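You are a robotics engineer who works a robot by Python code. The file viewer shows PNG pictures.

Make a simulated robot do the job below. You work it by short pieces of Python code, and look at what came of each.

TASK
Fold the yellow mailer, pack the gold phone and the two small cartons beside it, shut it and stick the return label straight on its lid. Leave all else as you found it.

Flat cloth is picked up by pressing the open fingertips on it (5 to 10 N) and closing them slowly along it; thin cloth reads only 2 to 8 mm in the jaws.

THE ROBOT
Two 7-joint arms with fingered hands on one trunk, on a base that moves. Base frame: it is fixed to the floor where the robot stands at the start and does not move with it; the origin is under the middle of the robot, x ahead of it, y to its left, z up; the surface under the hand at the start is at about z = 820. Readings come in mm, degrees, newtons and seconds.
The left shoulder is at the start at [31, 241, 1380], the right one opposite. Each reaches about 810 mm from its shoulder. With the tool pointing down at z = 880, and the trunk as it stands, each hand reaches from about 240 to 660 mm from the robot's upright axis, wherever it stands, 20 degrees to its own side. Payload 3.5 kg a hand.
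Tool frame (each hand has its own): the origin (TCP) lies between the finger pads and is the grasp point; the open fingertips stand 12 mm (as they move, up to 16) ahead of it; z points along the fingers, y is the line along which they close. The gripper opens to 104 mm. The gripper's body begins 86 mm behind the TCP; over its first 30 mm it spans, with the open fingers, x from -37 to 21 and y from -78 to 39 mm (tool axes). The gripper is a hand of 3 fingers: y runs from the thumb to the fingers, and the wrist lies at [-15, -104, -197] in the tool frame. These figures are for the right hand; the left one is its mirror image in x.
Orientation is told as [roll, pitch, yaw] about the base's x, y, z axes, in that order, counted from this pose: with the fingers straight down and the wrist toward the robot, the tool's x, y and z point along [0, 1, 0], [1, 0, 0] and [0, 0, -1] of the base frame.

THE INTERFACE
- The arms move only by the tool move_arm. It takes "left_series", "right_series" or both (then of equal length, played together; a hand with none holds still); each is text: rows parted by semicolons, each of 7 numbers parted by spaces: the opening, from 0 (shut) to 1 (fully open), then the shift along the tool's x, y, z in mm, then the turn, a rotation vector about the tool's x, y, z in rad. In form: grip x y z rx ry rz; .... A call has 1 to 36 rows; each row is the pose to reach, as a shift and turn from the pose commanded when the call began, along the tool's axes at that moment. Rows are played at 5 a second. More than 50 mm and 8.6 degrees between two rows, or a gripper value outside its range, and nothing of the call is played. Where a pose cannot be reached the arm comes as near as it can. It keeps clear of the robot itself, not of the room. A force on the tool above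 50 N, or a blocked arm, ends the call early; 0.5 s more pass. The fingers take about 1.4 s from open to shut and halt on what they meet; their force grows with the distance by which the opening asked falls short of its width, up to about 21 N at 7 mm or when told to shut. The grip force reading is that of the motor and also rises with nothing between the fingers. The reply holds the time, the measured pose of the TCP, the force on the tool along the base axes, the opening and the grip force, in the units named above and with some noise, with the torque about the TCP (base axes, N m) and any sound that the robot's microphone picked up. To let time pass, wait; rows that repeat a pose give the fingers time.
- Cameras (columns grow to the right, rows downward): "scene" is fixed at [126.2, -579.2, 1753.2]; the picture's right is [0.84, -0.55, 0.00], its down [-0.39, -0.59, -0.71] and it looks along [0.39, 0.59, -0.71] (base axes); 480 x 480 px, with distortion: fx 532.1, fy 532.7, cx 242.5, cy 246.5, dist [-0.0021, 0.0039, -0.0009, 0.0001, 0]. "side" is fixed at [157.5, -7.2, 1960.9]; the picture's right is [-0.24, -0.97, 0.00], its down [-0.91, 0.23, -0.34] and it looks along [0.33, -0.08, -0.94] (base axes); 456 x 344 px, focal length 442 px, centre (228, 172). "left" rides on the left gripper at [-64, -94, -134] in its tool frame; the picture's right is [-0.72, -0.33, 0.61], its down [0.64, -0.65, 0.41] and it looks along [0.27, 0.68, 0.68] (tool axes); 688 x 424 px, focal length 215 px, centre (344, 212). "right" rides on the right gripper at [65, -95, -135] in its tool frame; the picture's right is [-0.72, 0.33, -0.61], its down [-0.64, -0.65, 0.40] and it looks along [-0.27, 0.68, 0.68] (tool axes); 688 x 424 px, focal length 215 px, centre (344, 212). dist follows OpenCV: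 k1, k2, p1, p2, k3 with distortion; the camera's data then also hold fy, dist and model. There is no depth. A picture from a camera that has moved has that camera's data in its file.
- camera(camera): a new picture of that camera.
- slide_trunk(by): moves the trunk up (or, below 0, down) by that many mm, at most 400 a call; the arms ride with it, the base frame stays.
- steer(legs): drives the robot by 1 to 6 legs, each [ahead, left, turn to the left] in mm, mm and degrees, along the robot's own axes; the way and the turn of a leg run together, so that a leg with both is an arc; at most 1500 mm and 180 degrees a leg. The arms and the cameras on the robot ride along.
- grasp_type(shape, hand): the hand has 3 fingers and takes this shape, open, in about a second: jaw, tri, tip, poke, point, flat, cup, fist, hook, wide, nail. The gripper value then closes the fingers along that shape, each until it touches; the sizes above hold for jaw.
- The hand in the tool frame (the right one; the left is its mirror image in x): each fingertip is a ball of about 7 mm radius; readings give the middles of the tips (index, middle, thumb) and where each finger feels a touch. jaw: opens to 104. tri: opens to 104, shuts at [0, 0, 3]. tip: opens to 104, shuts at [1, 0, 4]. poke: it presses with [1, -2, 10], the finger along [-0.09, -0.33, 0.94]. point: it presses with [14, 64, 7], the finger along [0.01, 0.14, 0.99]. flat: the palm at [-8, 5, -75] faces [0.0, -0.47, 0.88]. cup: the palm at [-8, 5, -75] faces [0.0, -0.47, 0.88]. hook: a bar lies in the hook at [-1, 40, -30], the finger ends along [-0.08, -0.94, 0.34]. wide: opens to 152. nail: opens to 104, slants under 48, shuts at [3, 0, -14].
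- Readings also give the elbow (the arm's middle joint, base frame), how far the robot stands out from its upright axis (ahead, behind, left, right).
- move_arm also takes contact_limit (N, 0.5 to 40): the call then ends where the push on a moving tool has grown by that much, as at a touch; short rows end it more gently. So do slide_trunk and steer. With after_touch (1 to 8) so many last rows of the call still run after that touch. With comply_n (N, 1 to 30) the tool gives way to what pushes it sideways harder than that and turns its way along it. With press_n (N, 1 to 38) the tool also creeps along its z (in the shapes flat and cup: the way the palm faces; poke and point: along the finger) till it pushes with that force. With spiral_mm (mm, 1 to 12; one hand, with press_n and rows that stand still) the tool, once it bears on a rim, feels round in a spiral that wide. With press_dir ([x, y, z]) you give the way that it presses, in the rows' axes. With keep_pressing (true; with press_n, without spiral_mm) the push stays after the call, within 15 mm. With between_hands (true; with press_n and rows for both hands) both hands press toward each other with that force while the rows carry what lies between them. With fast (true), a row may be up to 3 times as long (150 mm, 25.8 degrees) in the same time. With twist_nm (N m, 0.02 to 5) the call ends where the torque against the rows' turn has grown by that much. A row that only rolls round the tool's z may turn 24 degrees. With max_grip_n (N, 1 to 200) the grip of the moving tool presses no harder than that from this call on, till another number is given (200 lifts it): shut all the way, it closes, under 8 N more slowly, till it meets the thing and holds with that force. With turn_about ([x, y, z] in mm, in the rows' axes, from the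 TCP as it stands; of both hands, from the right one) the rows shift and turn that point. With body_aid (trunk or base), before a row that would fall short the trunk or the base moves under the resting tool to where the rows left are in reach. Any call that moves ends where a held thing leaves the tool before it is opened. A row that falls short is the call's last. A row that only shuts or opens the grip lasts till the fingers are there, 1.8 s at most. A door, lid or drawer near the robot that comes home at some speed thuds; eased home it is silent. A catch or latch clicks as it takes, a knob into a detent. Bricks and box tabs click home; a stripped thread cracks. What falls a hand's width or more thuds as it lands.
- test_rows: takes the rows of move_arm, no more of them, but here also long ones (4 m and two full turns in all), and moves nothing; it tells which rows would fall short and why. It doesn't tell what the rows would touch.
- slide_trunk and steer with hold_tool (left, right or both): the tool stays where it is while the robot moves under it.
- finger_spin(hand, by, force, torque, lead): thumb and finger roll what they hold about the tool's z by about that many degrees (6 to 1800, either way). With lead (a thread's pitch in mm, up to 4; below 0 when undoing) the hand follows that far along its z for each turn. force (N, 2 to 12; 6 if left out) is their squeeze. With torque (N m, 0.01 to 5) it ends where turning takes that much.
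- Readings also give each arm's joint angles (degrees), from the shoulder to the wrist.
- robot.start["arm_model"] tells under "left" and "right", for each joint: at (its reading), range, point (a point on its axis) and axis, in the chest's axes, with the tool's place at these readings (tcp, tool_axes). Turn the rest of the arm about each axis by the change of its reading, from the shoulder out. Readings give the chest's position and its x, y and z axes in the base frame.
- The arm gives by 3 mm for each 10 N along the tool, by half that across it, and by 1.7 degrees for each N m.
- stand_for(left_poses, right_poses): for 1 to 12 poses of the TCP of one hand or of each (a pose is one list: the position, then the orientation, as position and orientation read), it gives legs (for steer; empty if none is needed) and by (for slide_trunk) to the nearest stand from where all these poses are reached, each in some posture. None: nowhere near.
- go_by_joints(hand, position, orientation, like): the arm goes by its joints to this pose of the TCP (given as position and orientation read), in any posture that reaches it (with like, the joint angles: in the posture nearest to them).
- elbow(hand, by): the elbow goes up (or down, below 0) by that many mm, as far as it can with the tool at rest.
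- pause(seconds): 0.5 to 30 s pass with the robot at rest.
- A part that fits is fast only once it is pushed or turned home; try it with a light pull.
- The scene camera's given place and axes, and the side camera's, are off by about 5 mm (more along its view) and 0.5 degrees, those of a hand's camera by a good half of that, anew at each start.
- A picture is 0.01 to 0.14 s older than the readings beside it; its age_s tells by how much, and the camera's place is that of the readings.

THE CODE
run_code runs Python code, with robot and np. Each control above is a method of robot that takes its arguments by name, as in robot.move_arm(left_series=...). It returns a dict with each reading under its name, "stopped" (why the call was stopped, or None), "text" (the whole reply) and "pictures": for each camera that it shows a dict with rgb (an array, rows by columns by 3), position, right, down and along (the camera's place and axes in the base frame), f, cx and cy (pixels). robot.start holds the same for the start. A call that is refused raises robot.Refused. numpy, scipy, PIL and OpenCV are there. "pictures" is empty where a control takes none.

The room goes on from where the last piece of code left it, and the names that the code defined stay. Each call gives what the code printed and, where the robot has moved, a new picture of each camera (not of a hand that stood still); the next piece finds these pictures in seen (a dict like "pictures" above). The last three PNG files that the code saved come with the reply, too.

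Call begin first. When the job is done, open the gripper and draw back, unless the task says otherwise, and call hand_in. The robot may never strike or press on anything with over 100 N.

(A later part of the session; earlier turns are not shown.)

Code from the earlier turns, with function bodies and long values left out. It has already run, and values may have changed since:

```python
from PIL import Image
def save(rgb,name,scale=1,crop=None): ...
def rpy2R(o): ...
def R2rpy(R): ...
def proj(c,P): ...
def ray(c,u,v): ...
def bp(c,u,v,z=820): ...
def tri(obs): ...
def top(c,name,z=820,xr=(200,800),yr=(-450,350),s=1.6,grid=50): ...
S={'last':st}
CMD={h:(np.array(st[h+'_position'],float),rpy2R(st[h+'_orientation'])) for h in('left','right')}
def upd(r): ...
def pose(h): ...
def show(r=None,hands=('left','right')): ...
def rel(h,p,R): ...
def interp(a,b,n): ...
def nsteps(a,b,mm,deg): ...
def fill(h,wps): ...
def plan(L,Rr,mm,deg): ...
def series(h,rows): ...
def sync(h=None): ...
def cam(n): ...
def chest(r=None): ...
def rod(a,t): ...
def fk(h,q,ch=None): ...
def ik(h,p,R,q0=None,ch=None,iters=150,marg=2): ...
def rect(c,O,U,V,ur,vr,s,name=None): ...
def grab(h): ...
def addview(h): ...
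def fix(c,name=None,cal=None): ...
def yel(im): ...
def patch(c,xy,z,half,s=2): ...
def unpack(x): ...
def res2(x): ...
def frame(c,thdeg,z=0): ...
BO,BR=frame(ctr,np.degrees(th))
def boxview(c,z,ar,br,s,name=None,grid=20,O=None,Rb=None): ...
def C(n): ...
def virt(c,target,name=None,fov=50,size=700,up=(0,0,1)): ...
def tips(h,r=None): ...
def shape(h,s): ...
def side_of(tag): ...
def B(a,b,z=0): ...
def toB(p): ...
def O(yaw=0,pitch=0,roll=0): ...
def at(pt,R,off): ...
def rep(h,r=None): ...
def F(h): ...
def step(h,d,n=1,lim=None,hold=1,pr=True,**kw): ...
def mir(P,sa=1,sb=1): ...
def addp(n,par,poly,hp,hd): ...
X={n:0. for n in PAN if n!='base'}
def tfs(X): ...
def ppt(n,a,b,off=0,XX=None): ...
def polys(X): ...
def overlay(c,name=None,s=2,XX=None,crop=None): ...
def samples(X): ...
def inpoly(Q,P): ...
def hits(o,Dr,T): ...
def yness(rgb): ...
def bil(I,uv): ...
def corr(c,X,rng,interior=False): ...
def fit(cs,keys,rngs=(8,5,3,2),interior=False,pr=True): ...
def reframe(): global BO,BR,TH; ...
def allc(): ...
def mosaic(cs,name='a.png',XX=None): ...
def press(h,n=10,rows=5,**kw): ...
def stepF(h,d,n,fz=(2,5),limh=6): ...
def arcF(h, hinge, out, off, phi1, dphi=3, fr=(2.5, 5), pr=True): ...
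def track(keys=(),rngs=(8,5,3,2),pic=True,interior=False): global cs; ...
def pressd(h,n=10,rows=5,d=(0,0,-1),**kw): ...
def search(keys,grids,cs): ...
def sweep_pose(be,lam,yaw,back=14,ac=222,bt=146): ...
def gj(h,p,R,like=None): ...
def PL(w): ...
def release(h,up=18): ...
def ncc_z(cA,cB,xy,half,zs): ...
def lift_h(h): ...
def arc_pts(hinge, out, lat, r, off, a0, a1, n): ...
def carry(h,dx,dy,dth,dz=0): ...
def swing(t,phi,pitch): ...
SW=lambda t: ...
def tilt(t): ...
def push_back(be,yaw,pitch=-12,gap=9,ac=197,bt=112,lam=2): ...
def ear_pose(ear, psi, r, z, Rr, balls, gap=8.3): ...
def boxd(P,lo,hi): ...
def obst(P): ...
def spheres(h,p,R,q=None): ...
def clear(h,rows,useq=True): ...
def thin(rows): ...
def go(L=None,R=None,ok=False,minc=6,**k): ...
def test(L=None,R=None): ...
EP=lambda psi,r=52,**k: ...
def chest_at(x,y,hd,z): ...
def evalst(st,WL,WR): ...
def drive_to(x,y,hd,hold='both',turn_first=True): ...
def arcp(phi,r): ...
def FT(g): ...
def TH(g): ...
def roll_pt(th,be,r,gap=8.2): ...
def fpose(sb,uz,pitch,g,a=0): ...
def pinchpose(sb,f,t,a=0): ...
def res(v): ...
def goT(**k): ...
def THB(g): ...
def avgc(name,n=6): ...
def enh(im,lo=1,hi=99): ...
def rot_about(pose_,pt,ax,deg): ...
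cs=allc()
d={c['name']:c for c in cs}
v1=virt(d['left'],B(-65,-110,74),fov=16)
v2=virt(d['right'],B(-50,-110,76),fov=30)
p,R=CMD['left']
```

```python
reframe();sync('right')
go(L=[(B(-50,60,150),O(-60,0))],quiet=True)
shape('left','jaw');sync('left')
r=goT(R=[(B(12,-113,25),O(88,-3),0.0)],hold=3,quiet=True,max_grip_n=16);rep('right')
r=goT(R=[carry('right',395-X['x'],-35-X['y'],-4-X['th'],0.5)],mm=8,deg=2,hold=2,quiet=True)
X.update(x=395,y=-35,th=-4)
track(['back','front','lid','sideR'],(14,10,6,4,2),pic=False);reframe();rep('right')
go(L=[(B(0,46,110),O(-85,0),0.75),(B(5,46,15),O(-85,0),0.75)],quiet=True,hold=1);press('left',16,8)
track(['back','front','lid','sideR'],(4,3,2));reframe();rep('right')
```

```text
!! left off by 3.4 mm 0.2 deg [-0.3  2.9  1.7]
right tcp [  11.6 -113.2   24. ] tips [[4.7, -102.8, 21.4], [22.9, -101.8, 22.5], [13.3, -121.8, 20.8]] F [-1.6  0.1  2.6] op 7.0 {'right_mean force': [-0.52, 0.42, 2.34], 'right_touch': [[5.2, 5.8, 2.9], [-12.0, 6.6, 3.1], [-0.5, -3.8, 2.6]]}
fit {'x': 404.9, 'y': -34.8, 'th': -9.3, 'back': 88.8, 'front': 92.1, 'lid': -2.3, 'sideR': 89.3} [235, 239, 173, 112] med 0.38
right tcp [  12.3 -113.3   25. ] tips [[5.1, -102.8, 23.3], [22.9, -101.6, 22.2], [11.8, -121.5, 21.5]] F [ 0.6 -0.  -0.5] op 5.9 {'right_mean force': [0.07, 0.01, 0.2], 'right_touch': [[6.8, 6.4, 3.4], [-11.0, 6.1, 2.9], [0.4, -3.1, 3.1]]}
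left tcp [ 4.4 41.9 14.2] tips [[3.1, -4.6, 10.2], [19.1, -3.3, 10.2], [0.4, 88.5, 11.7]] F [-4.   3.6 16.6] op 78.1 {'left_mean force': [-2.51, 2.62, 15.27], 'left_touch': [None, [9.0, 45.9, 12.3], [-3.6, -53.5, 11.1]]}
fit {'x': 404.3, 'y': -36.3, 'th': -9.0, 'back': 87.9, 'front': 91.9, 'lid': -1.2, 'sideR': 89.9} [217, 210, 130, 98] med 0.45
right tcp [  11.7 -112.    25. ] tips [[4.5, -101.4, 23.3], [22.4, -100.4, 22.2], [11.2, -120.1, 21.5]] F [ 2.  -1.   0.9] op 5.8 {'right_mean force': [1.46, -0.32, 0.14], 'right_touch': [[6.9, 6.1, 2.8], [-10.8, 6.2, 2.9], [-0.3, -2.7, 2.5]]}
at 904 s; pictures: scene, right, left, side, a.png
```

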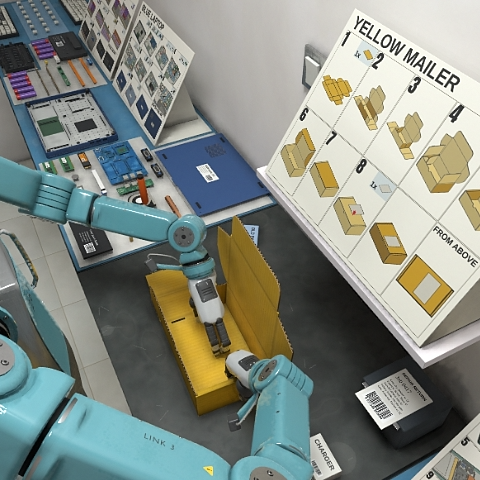

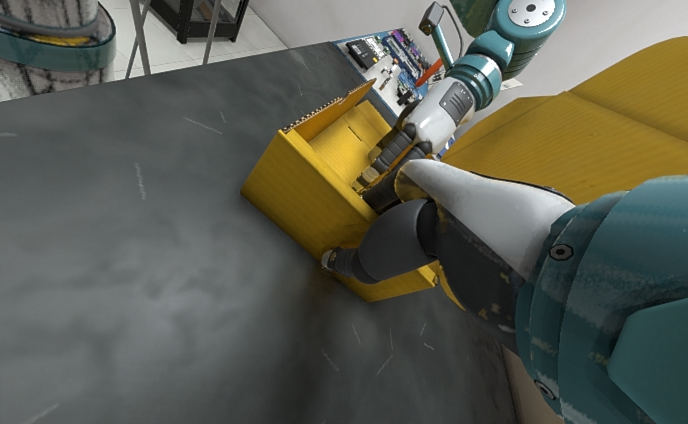

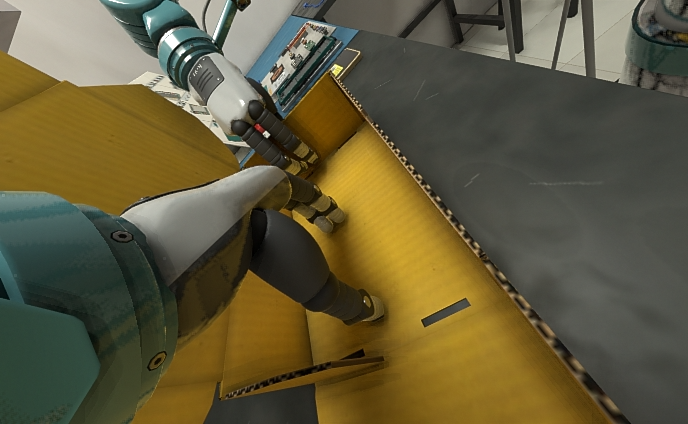

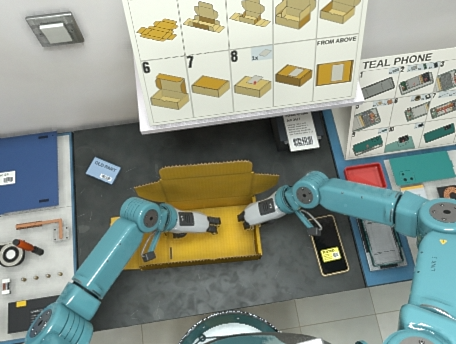

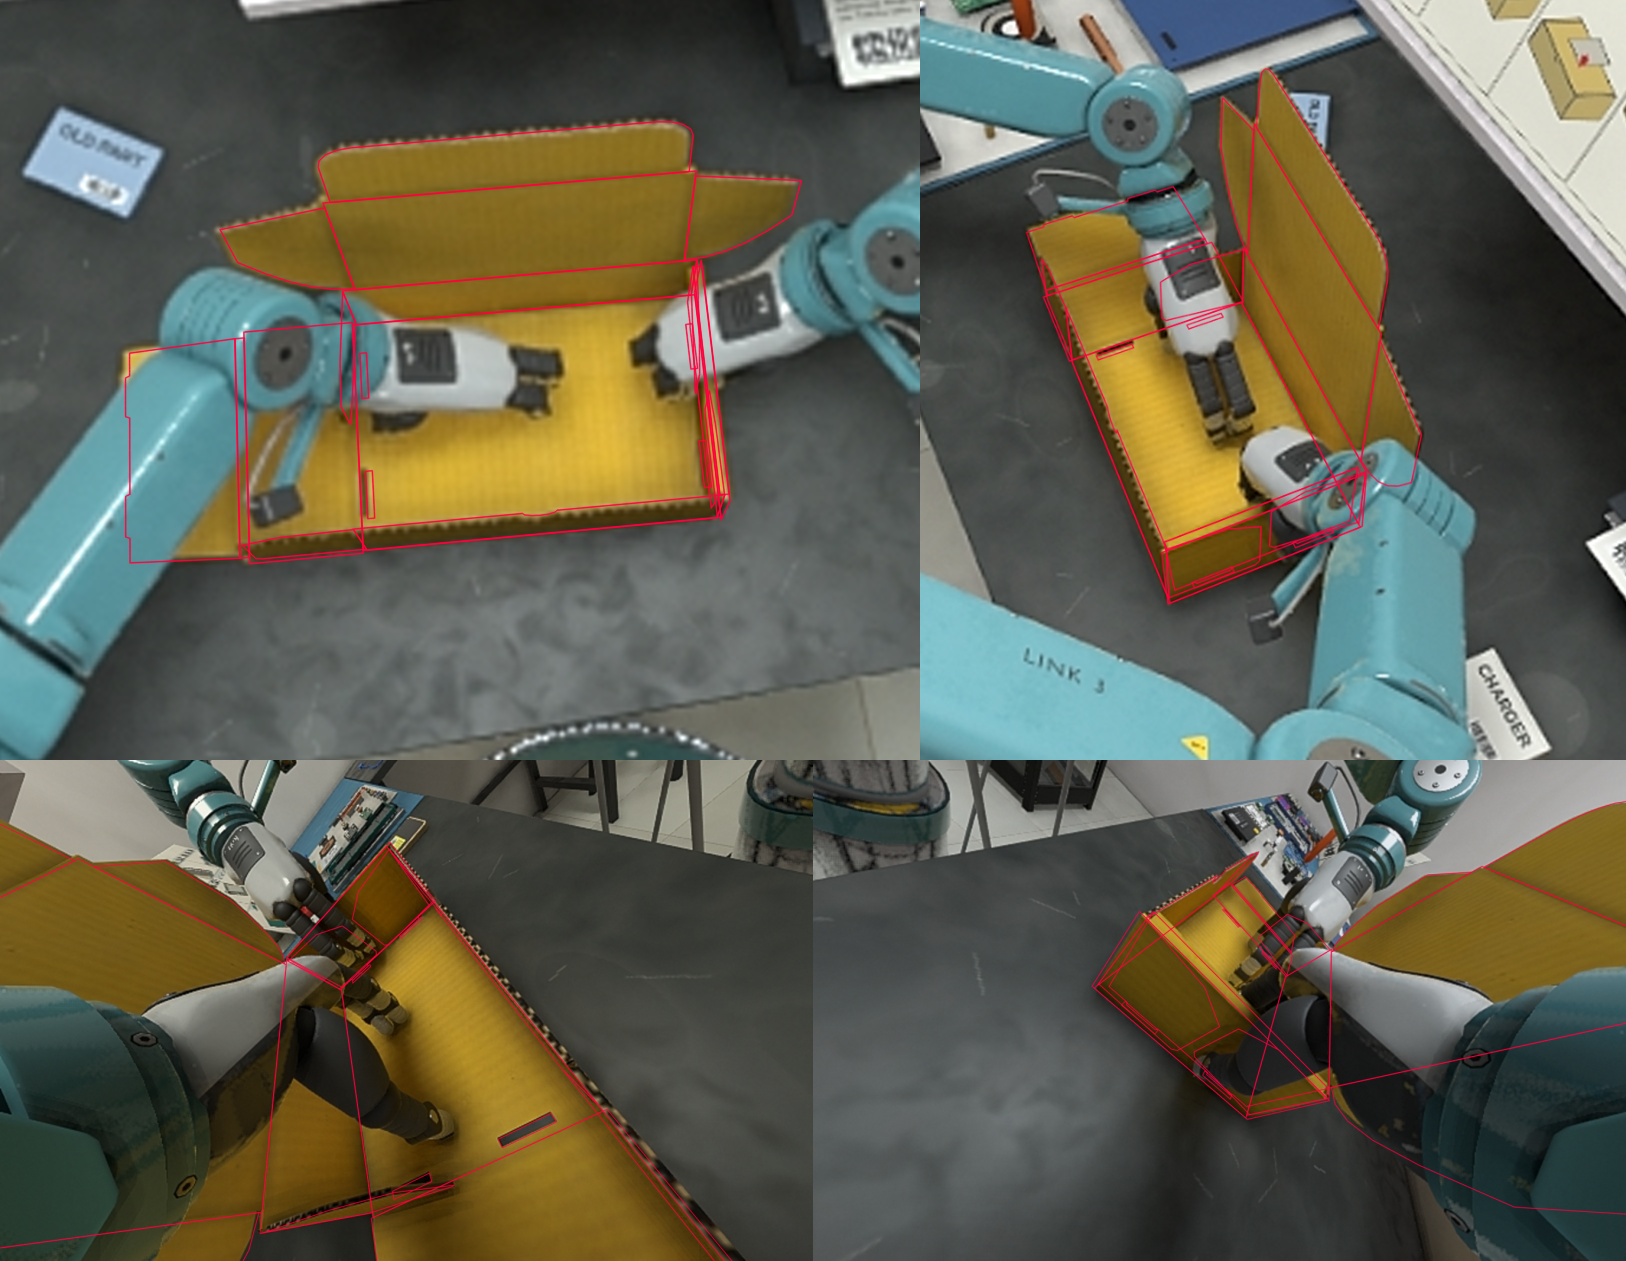

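```python
cl0=avgc('left',3);cr0=avgc('right',3)
r=goT(R=[(None,None,0.17)],hold=4,quiet=True,max_grip_n=200);rep('right')
cl=avgc('left',3);cr=avgc('right',3)
ims=[virt(cl0,B(-40,-105,36),fov=22)['rgb'],virt(cl,B(-40,-105,36),fov=22)['rgb'],virt(cr0,B(-60,-110,70),fov=16)['rgb'],virt(cr,B(-60,-110,70),fov=16)['rgb']]
Image.fromarray(np.vstack([np.hstack(ims[:2]),np.hstack(ims[2:])])).save('a.png')
```

```text
right tcp [  12.1 -112.3   24.9] tips [[4.6, -95.2, 22.9], [23.5, -96.4, 24.0], [12.5, -125.9, 21.4]] F [0.4 0.5 0. ] op 16.6 {'right_mean force': [0.26, 0.26, 0.15], 'right_touch': [[6.9, 9.7, 2.9], [-10.8, 9.0, 3.0], None]}
at 907 s; pictures: scene, right, side, a.png
```

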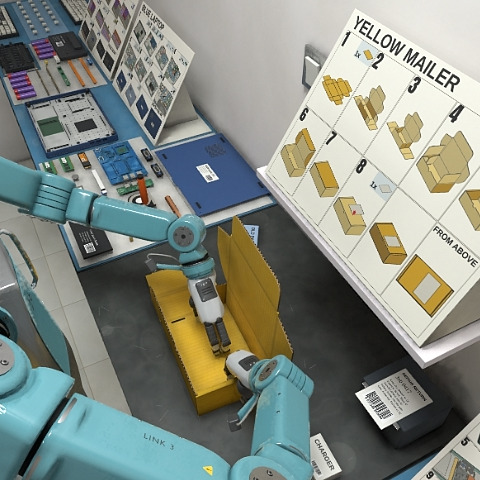

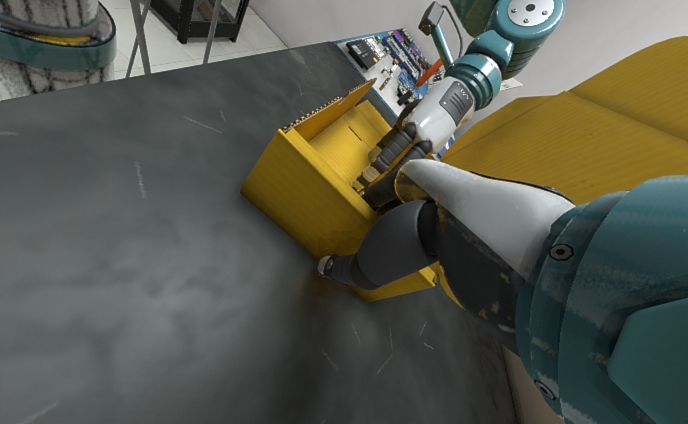

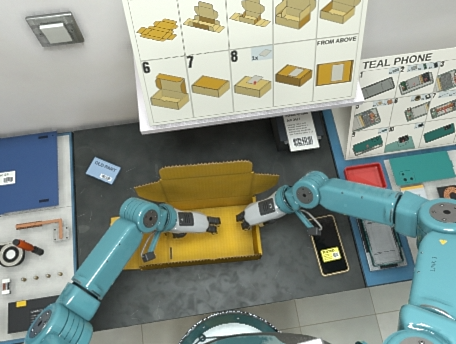

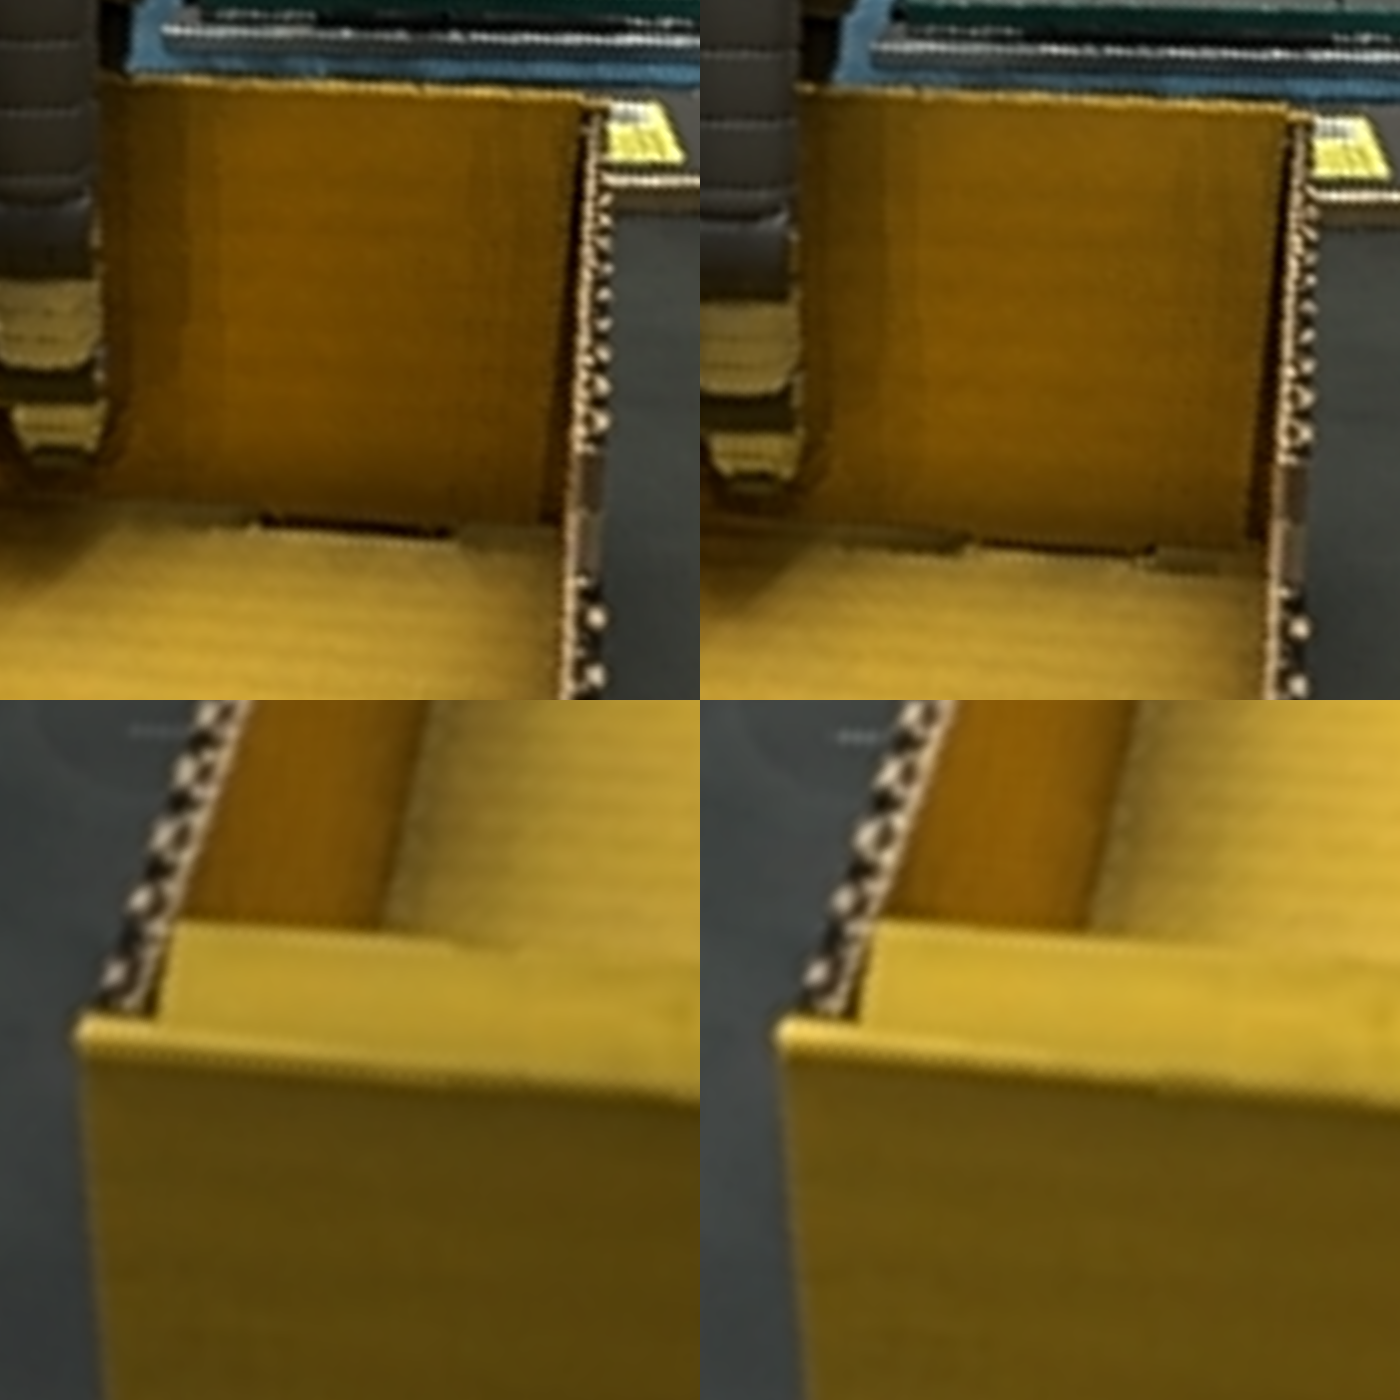

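```python
ims=[]
for g,db in[(0.27,3),(0.40,6),(0.55,7)]:
    r=goT(R=[(CMD['right'][0]+BR@[0,db,2],None,g)],hold=4,quiet=True);rep('right')
    ims.append(virt(avgc('left',2),B(-40,-100,36),fov=24)['rgb'])
ims.append(virt(avgc('right',2),B(-60,-110,70),fov=16)['rgb'])
Image.fromarray(np.vstack([np.hstack(ims[:2]),np.hstack(ims[2:])])).save('a.png')
```

```text
right tcp [  13.4 -108.9   28.1] tips [[6.7, -87.0, 25.7], [24.0, -87.3, 25.2], [15.2, -130.2, 24.4]] F [1.  0.6 0. ] op 26.8 {'right_mean force': [0.01, 0.52, 0.08], 'right_touch': [[5.1, 14.5, 4.6], None, None]}
right tcp [  14.2 -103.    29.6] tips [[6.6, -75.5, 26.4], [23.7, -74.4, 27.7], [16.0, -131.6, 25.2]] F [-0.4  0.5  0.2] op 40.4 {'right_mean force': [0.12, 0.17, 0.07]}
right tcp [ 14.  -94.3  32.3] tips [[6.2, -59.4, 29.8], [22.7, -58.1, 30.6], [17.2, -130.0, 27.7]] F [0.4 0.7 0. ] op 55.4 {'right_mean force': [-0.15, 0.27, 0.14]}
at 911 s; pictures: scene, right, side, a.png
```

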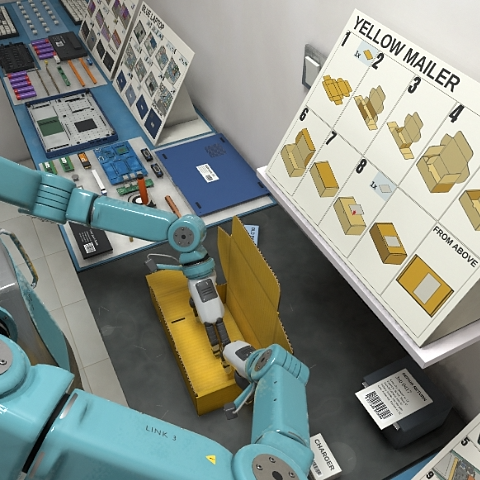

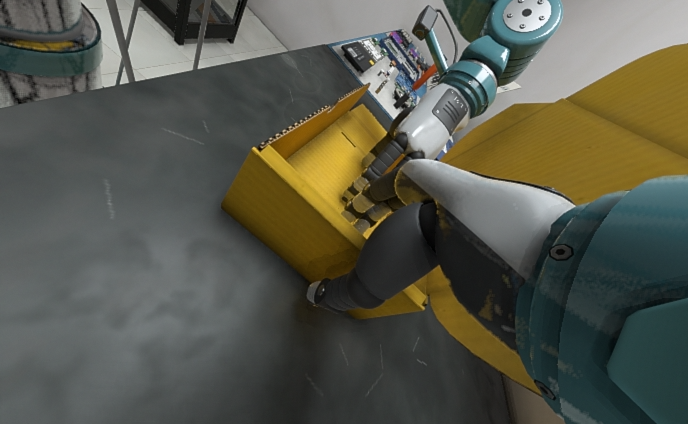

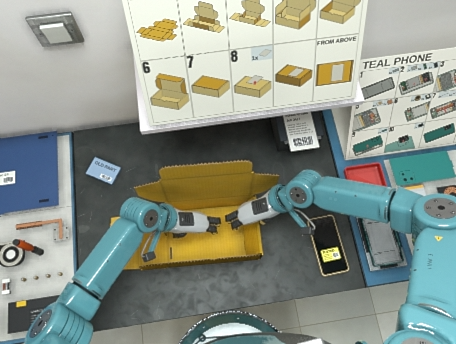

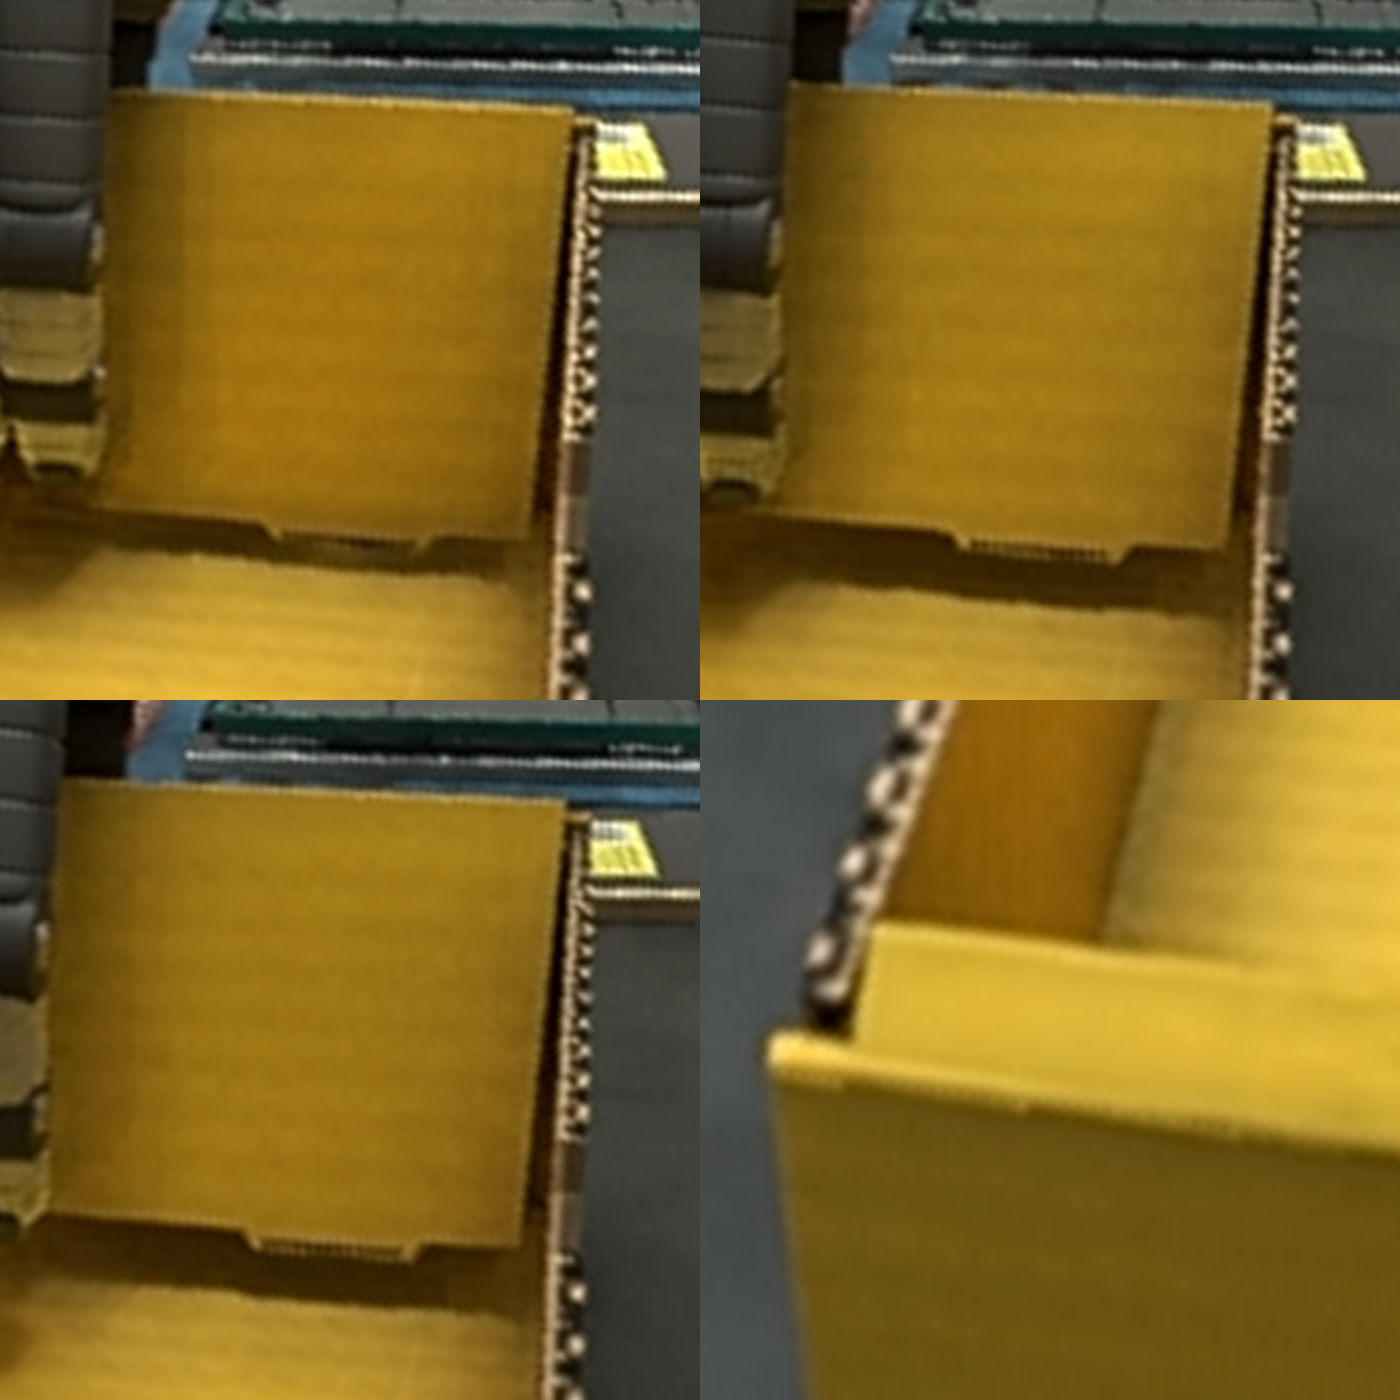

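```python
go(R=[(CMD['right'][0]+[0,0,75],),(B(5,-165,140),O(90,-15))],quiet=True)
shape('right','flat');sync('right')
CP=np.array([0,46,-40.4]);Rr=O(90,-15)
go(R=[(at(B(5,-110,115),Rr,CP),Rr),(at(B(5,-110,90),Rr,CP),Rr)],quiet=True,hold=2);rep('right')
r=step('right',[0,0,-2],12,lim=4)
rep('right')
cs=allc();d={c['name']:c for c in cs}
Image.fromarray(np.hstack([virt(d['left'],B(-10,-105,70),fov=28)['rgb'],virt(d['right'],B(-20,-110,70),fov=50)['rgb']])).save('a.png')
```

```text
right tcp [   5.2 -144.4   38.6] tips [[-7.2, -57.7, 87.0], [16.1, -47.2, 84.5], [-35.3, -101.5, 98.5]] F [-0.   0.1 -0.3] op 0.1 {'right_mean force': [0.28, -0.06, -0.33]}
 cmd [   5.  -144.    37.1] meas [   6.5 -143.8   37. ] F [-0.1  0.1  0.3] []
 cmd [   5.  -144.    35.1] meas [   5.8 -145.    34.9] F [ 0.3 -0.2  0.9] []
 cmd [   5.  -144.    33.1] meas [   6.7 -143.4   33.7] F [-0.2  0.9 -0.5] []
 cmd [   5.  -144.    31.1] meas [   6.1 -143.2   32.1] F [0.2 1.1 0.1] []
 cmd [   5.  -144.    29.1] meas [   5.9 -143.2   28.8] F [-0.6 -0.3  0.2] []
 cmd [   5.  -144.    27.1] meas [   6.  -145.    27.7] F [-0.6 -0.3  0.5] []
 cmd [   5.  -144.    25.1] meas [   6.  -144.1   26.6] F [-0.1  0.3  0.6] []
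 cmd [   5.  -144.    23.1] meas [   6.2 -144.3   23.8] F [-0.2 -0.5 -0.8] []
  !! right off by 3.3 mm 0.2 deg [ 1.3 -1.6  2.5]
 cmd [   5.  -144.    21.1] meas [   6.5 -145.4   23.6] F [-0.3 -0.5  0.8] []
 cmd [   5.  -144.    19.1] meas [   4.3 -144.4   20.4] F [-0.4 -0.5  1.7] [[None, None, [37.9, 46.8, -44.3]]]
  !! right off by 3.4 mm 0.6 deg [ 1.2 -0.   3.1]
 cmd [   5.  -144.    17.1] meas [   6.2 -143.8   20.2] F [ 0.5 -0.   2.9] [[None, None, [38.6, 47.7, -46.1]]]
  !! right off by 4.4 mm 0.7 deg [1.4 1.4 3.9]
 cmd [   5.  -144.    15.1] meas [   6.2 -142.4   19. ] F [-0.6  0.   5.8] [[None, None, [38.4, 46.4, -47.6]]]
right tcp [   6.2 -142.4   19. ] tips [[-5.9, -56.1, 68.3], [17.4, -45.6, 65.7], [-34.1, -99.9, 81.0]] F [-0.6  0.   5.8] op 0.1 {'right_touch': [None, None, [38.4, 46.4, -47.6]]}
at 923 s; pictures: scene, right, side, a.png
```

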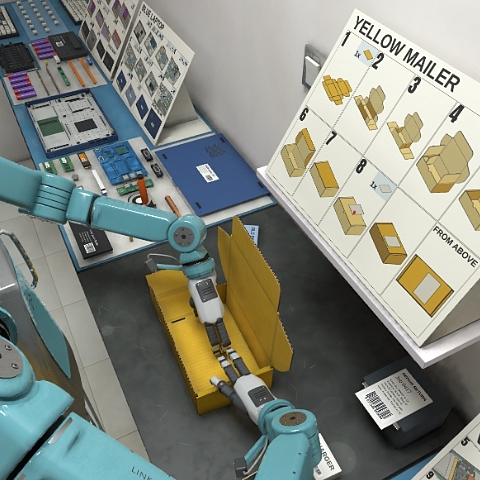

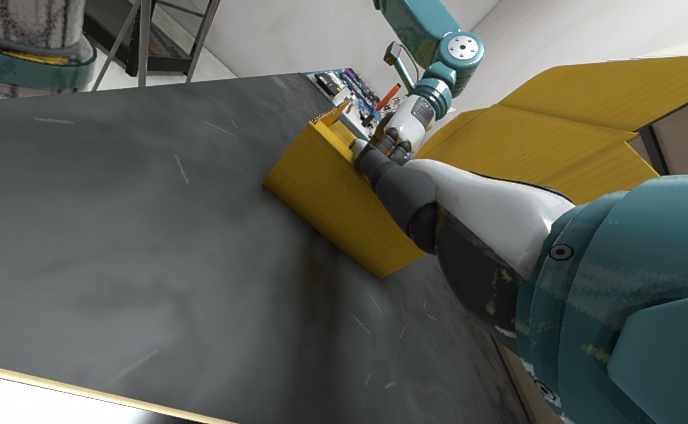

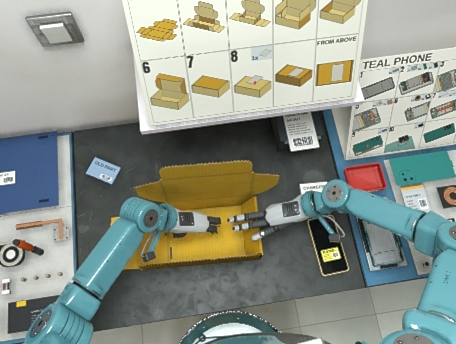

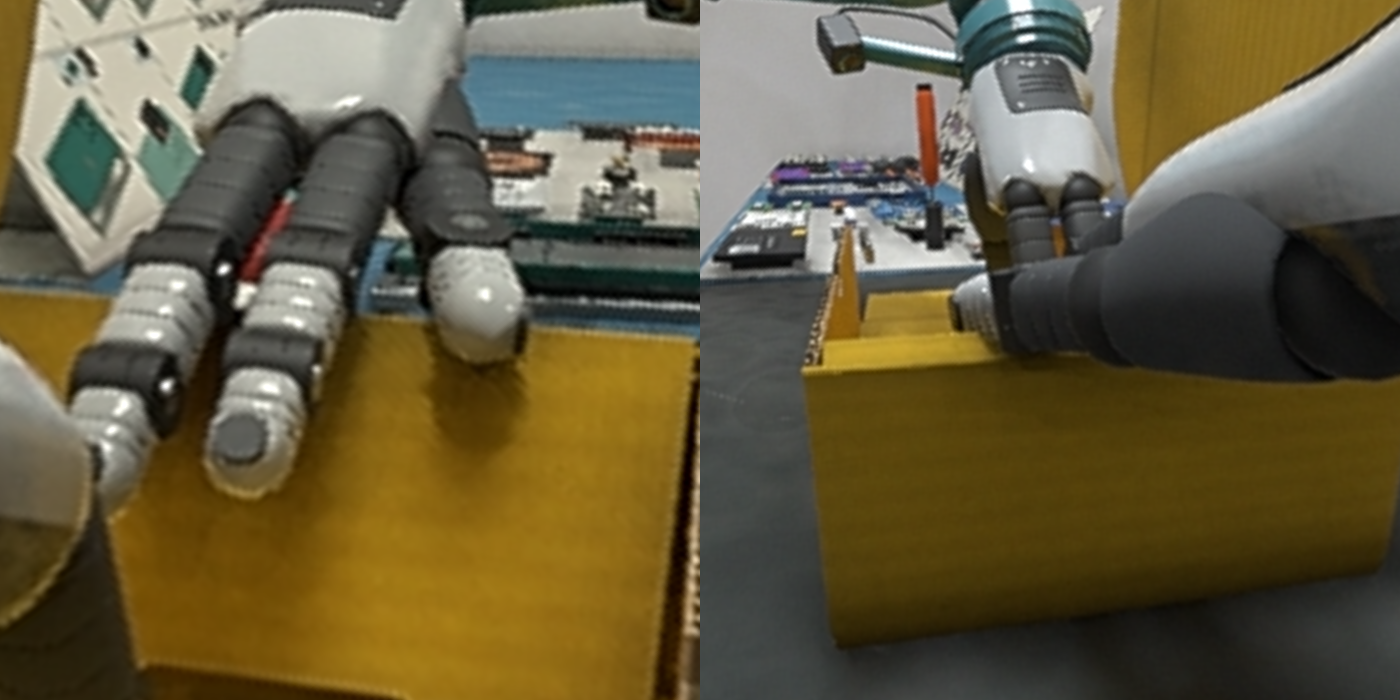

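```python
v=virt(d['left'],B(-10,-105,70),fov=28)
p,R=pose('right')
def ray(v,u):
    dd=v['along']+(u[0]-v['cx'])/v['f']*v['right']+(u[1]-v['cy'])/v['f']*v['down'];return v['position'],dd
for nm,u,x in[('mcp',(255,135),-11),('pip',(180,258),-11),('dip',(125,385),-11),('tip',(95,470),-11),('imcp',(365,150),9),('ipip',(308,250),10),('idip',(272,365),11),('itip',(253,452),11)]:
    o,dd=ray(v,u);o=R.T@(o-p);dd=R.T@dd;t=(x-o[0])/dd[0];q=o+t*dd;print(nm,np.round(q,1),np.round(toB(p+R@q),1))
print(S['last']['right_fingertips'])
Image.fromarray(np.hstack([virt(d['scene'],B(0,-115,85),fov=9)['rgb'],virt(d['side'],B(0,-115,85),fov=9)['rgb']])).save('a.png')
```

```text
mcp [-11.   30.6 -80.5] [  17.6 -134.6  104.7]
pip [-11.   68.7 -54. ] [ 17.7 -90.7  89.4]
dip [-11.   90.3 -32.3] [ 17.6 -64.1  74.4]
tip [-11.  100.4 -19.4] [ 17.6 -51.   64.6]
imcp [  9.   17.4 -79.7] [  -2.4 -147.1  100.5]
ipip [ 10.   59.6 -57. ] [  -3.4 -100.3   89.9]
idip [ 11.   80.7 -36.9] [ -4.4 -74.6  76.3]
itip [ 11.   88.2 -23. ] [ -4.4 -63.6  65. ]
[[12.5, 96.3, -24.2], [-10.8, 105.8, -19.0], [40.7, 57.4, -48.1]]
at 923 s; pictures: a.png
```

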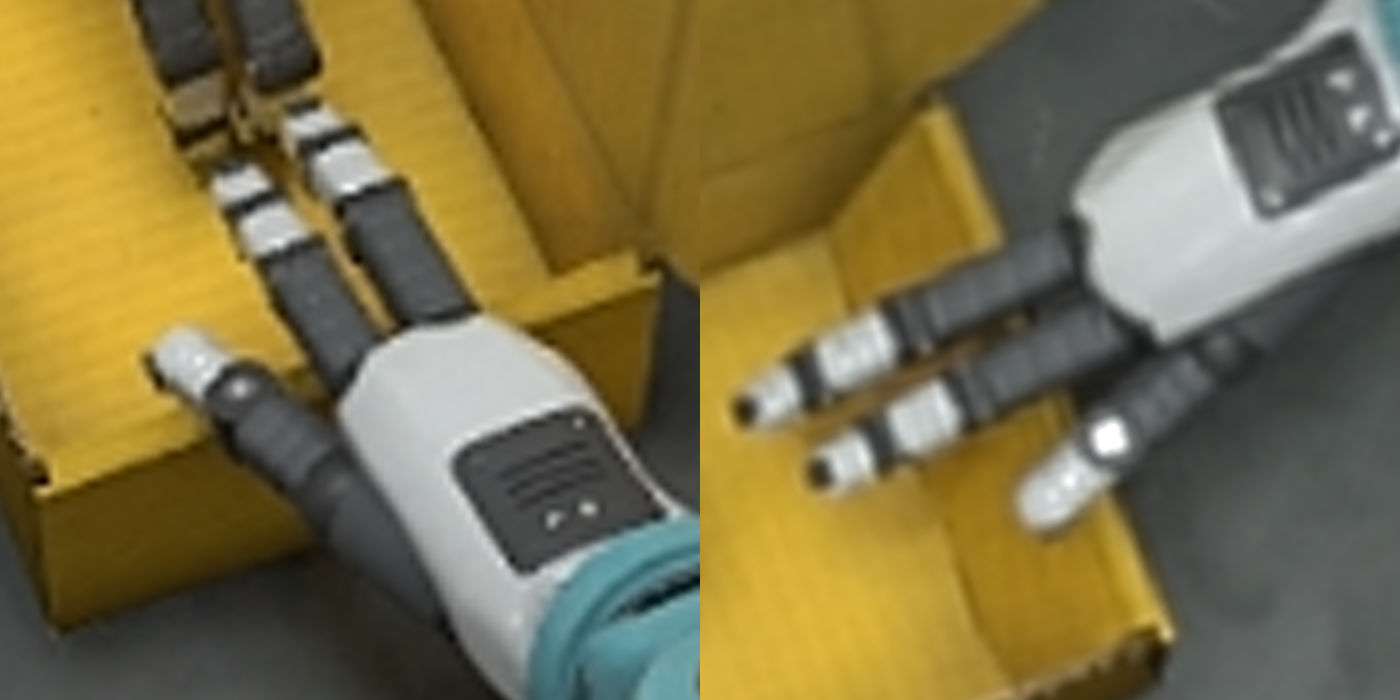

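```python
p0=CMD['right'];w=rot_about((p0[0]+[0,0,7],p0[1]),B(5,-110,78),BR[:,1],8)
go(R=[w],quiet=True,hold=1)
for i in range(22):
    r=goT(R=[(CMD['right'][0]+[0,0,-1.5],)],hold=1,quiet=True)
    print(i,np.round(toB(r['right_position']),1),np.round(F('right')@BR,1),r.get('right_touch'))
    if F('right')[2]>22 or r['stopped']: break
cs=allc();d={c['name']:c for c in cs}
Image.fromarray(np.hstack([virt(d['left'],B(-25,-105,45),fov=28)['rgb'],virt(d['right'],B(-50,-110,70),fov=25)['rgb']])).save('a.png')
```

```text
0 [  -3.2 -143.8   22. ] [-0.7  0.7  0.6] None
1 [  -3.  -144.1   21.5] [-0.6 -0.5 -0.3] None
2 [  -2.  -143.    19.3] [-0.3 -0.3 -0.2] None
3 [  -2.6 -144.    19.2] [ 0.9 -0.   0.1] None
4 [  -1.7 -144.5   16.7] [0.1 0.3 1.3] [None, None, [40.2, 46.3, -44.6]]
  !! right off by 3.7 mm 0.3 deg [-0.7  0.2  3.6]
5 [  -3.5 -143.9   17.2] [-1.6 -0.4  2.5] [None, None, [35.0, 46.2, -46.7]]
  !! right off by 3.1 mm 0.6 deg [ 0.8 -0.3  3. ]
6 [  -1.9 -144.2   15.1] [0.6 1.6 3.2] [None, None, [36.3, 47.2, -45.5]]
  !! right off by 5.0 mm 0.7 deg [0.4 0.5 5. ]
7 [  -2.5 -143.4   15.6] [-0.1  1.6  4.6] [None, None, [37.3, 46.7, -46.9]]
  !! right off by 6.3 mm 0.8 deg [0.8 0.6 6.2]
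8 [  -2.1 -143.3   15.3] [0.8 1.4 6. ] [None, None, [37.4, 46.2, -47.3]]
  !! right off by 7.3 mm 1.1 deg [2.1 1.9 6.8]
9 [  -1.  -141.8   14.4] [0.5 0.6 9.1] [None, None, [36.8, 46.0, -48.3]]
  !! right off by 8.5 mm 1.2 deg [0.6 2.  8.3]
10 [  -2.5 -141.9   14.4] [-0.3  0.4 10.3] [None, None, [37.3, 44.2, -47.0]]
  !! right off by 9.9 mm 1.2 deg [0.5 2.  9.7]
11 [  -2.6 -142.    14.3] [ 0.   1.2 12.2] [None, None, [37.0, 46.3, -48.2]]
  !! right off by 10.7 mm 1.5 deg [ 1.1  1.8 10.5]
12 [  -2.  -142.1   13.6] [ 0.1  1.3 15.6] [None, None, [36.9, 46.6, -48.0]]
  !! right off by 11.1 mm 1.5 deg [ 1.7  3.5 10.4]
13 [  -1.6 -140.3   12. ] [-0.2  2.9 15.9] [None, None, [38.3, 46.4, -49.0]]
  !! right off by 11.1 mm 1.7 deg [ 0.7  3.1 10.7]
14 [  -2.6 -140.8   10.8] [ 1.   2.2 17.8] [None, None, [36.9, 45.2, -48.6]]
  !! right off by 12.4 mm 1.8 deg [ 0.8  3.1 12. ]
15 [  -2.5 -140.8   10.6] [ 0.4  4.  20. ] [None, None, [37.8, 45.3, -48.7]]
  !! right off by 14.8 mm 1.9 deg [ 0.5  3.6 14.4]
16 [  -2.8 -140.4   11.5] [-1.8  3.9 22.2] [None, None, [36.3, 46.5, -47.6]]
at 937 s; pictures: scene, right, side, a.png
```

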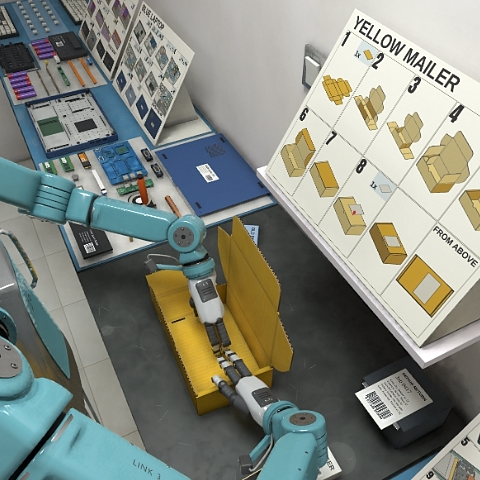

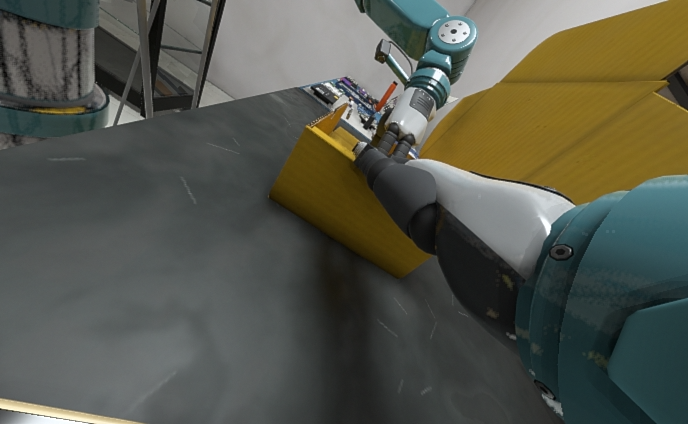

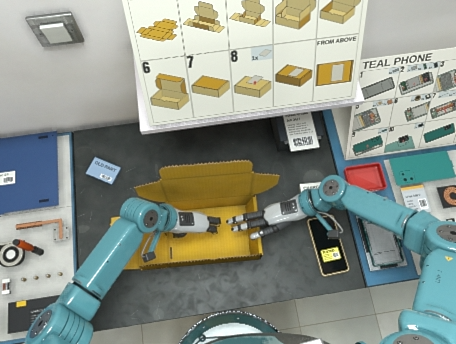

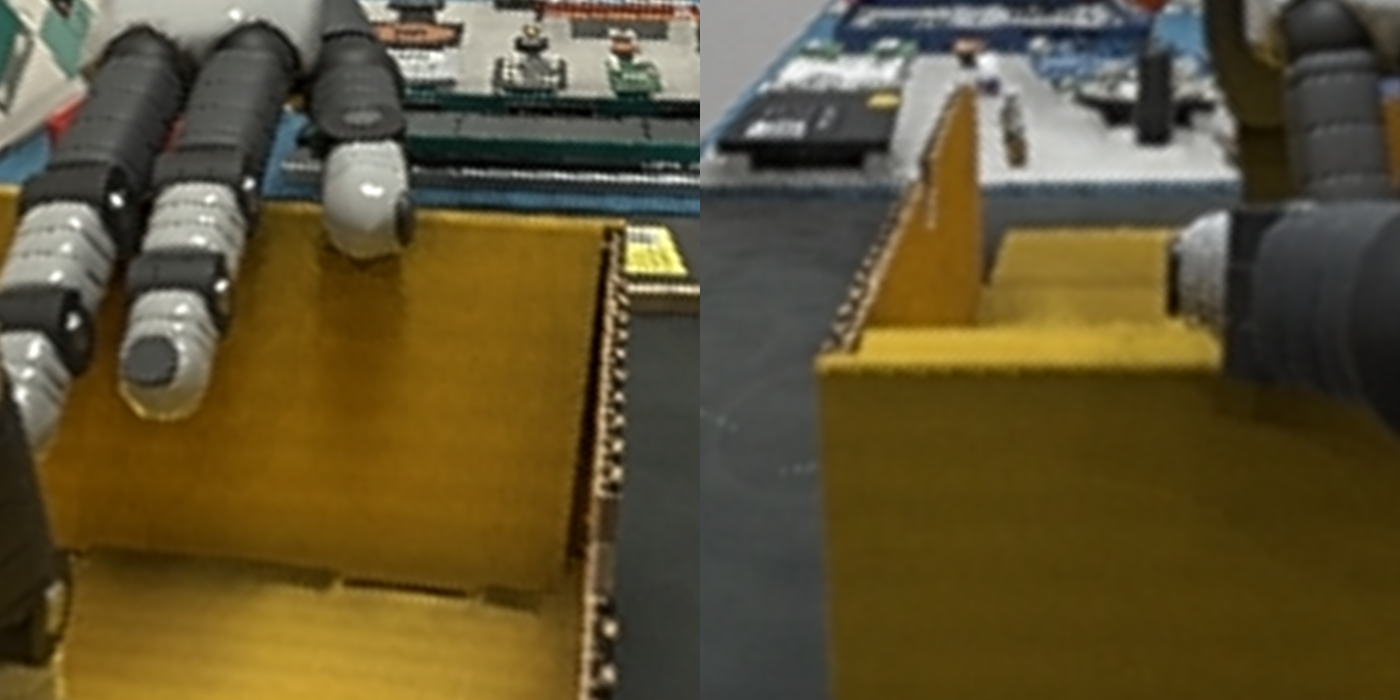

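```python
for i in range(12):
    r=goT(R=[(CMD['right'][0]+[0,0,-1.5]+BR@[0,-0.2,0],)],hold=2,quiet=True)
    print(i,np.round(toB(r['right_position']),1),np.round(F('right')@BR,1),r.get('right_touch'))
    if F('right')[2]>34 or r['stopped'] or F('right')[2]<12: break
r=upd(robot.pause(seconds=4));print([l for l in r['text'].split('\n') if 'right_c' in l or 'right_m' in l or 'lick' in l or 'ound' in l])
cs=allc();d={c['name']:c for c in cs}
Image.fromarray(np.hstack([virt(avgc('left',3),B(-25,-105,45),fov=28)['rgb'],virt(avgc('right',3),B(-50,-110,70),fov=25)['rgb']])).save('a.png')
```

```text
!! right off by 15.1 mm 1.8 deg [ 1.3  4.1 14.5]
0 [  -2.1 -139.9   10.1] [-3.7  4.5 25.3] [None, None, [35.0, 47.1, -48.2]]
  !! right off by 16.5 mm 2.0 deg [ 1.6  4.4 15.8]
1 [  -1.9 -139.8    9.9] [-3.6  6.1 26.3] [None, None, [35.9, 46.3, -48.0]]
  !! right off by 18.1 mm 2.2 deg [ 0.7  5.  17.4]
2 [  -2.9 -139.6   10. ] [-3.9  4.4 28.4] [None, None, [35.5, 46.6, -48.5]]
  !! right off by 18.5 mm 2.3 deg [ 1.4  3.8 18.1]
3 [  -2.  -140.8    9.2] [-4.2  5.4 28.9] [None, None, [35.9, 47.3, -49.3]]
  !! right off by 20.7 mm 2.5 deg [ 1.8  6.3 19.7]
4 [  -2.  -138.5    9.3] [-3.1  5.2 30.8] [None, None, [36.7, 46.7, -49.4]]
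  !! right off by 22.0 mm 2.7 deg [ 1.7  6.6 20.9]
5 [  -2.1 -138.4    9. ] [-3.5  5.1 35. ] [None, None, [37.2, 46.8, -49.3]]
['right_contact_force: [-1.8, 7.0, 35.3]', 'right_mean force: [-1.29, 6.71, 34.92]']
at 946 s; pictures: scene, side, a.png
```

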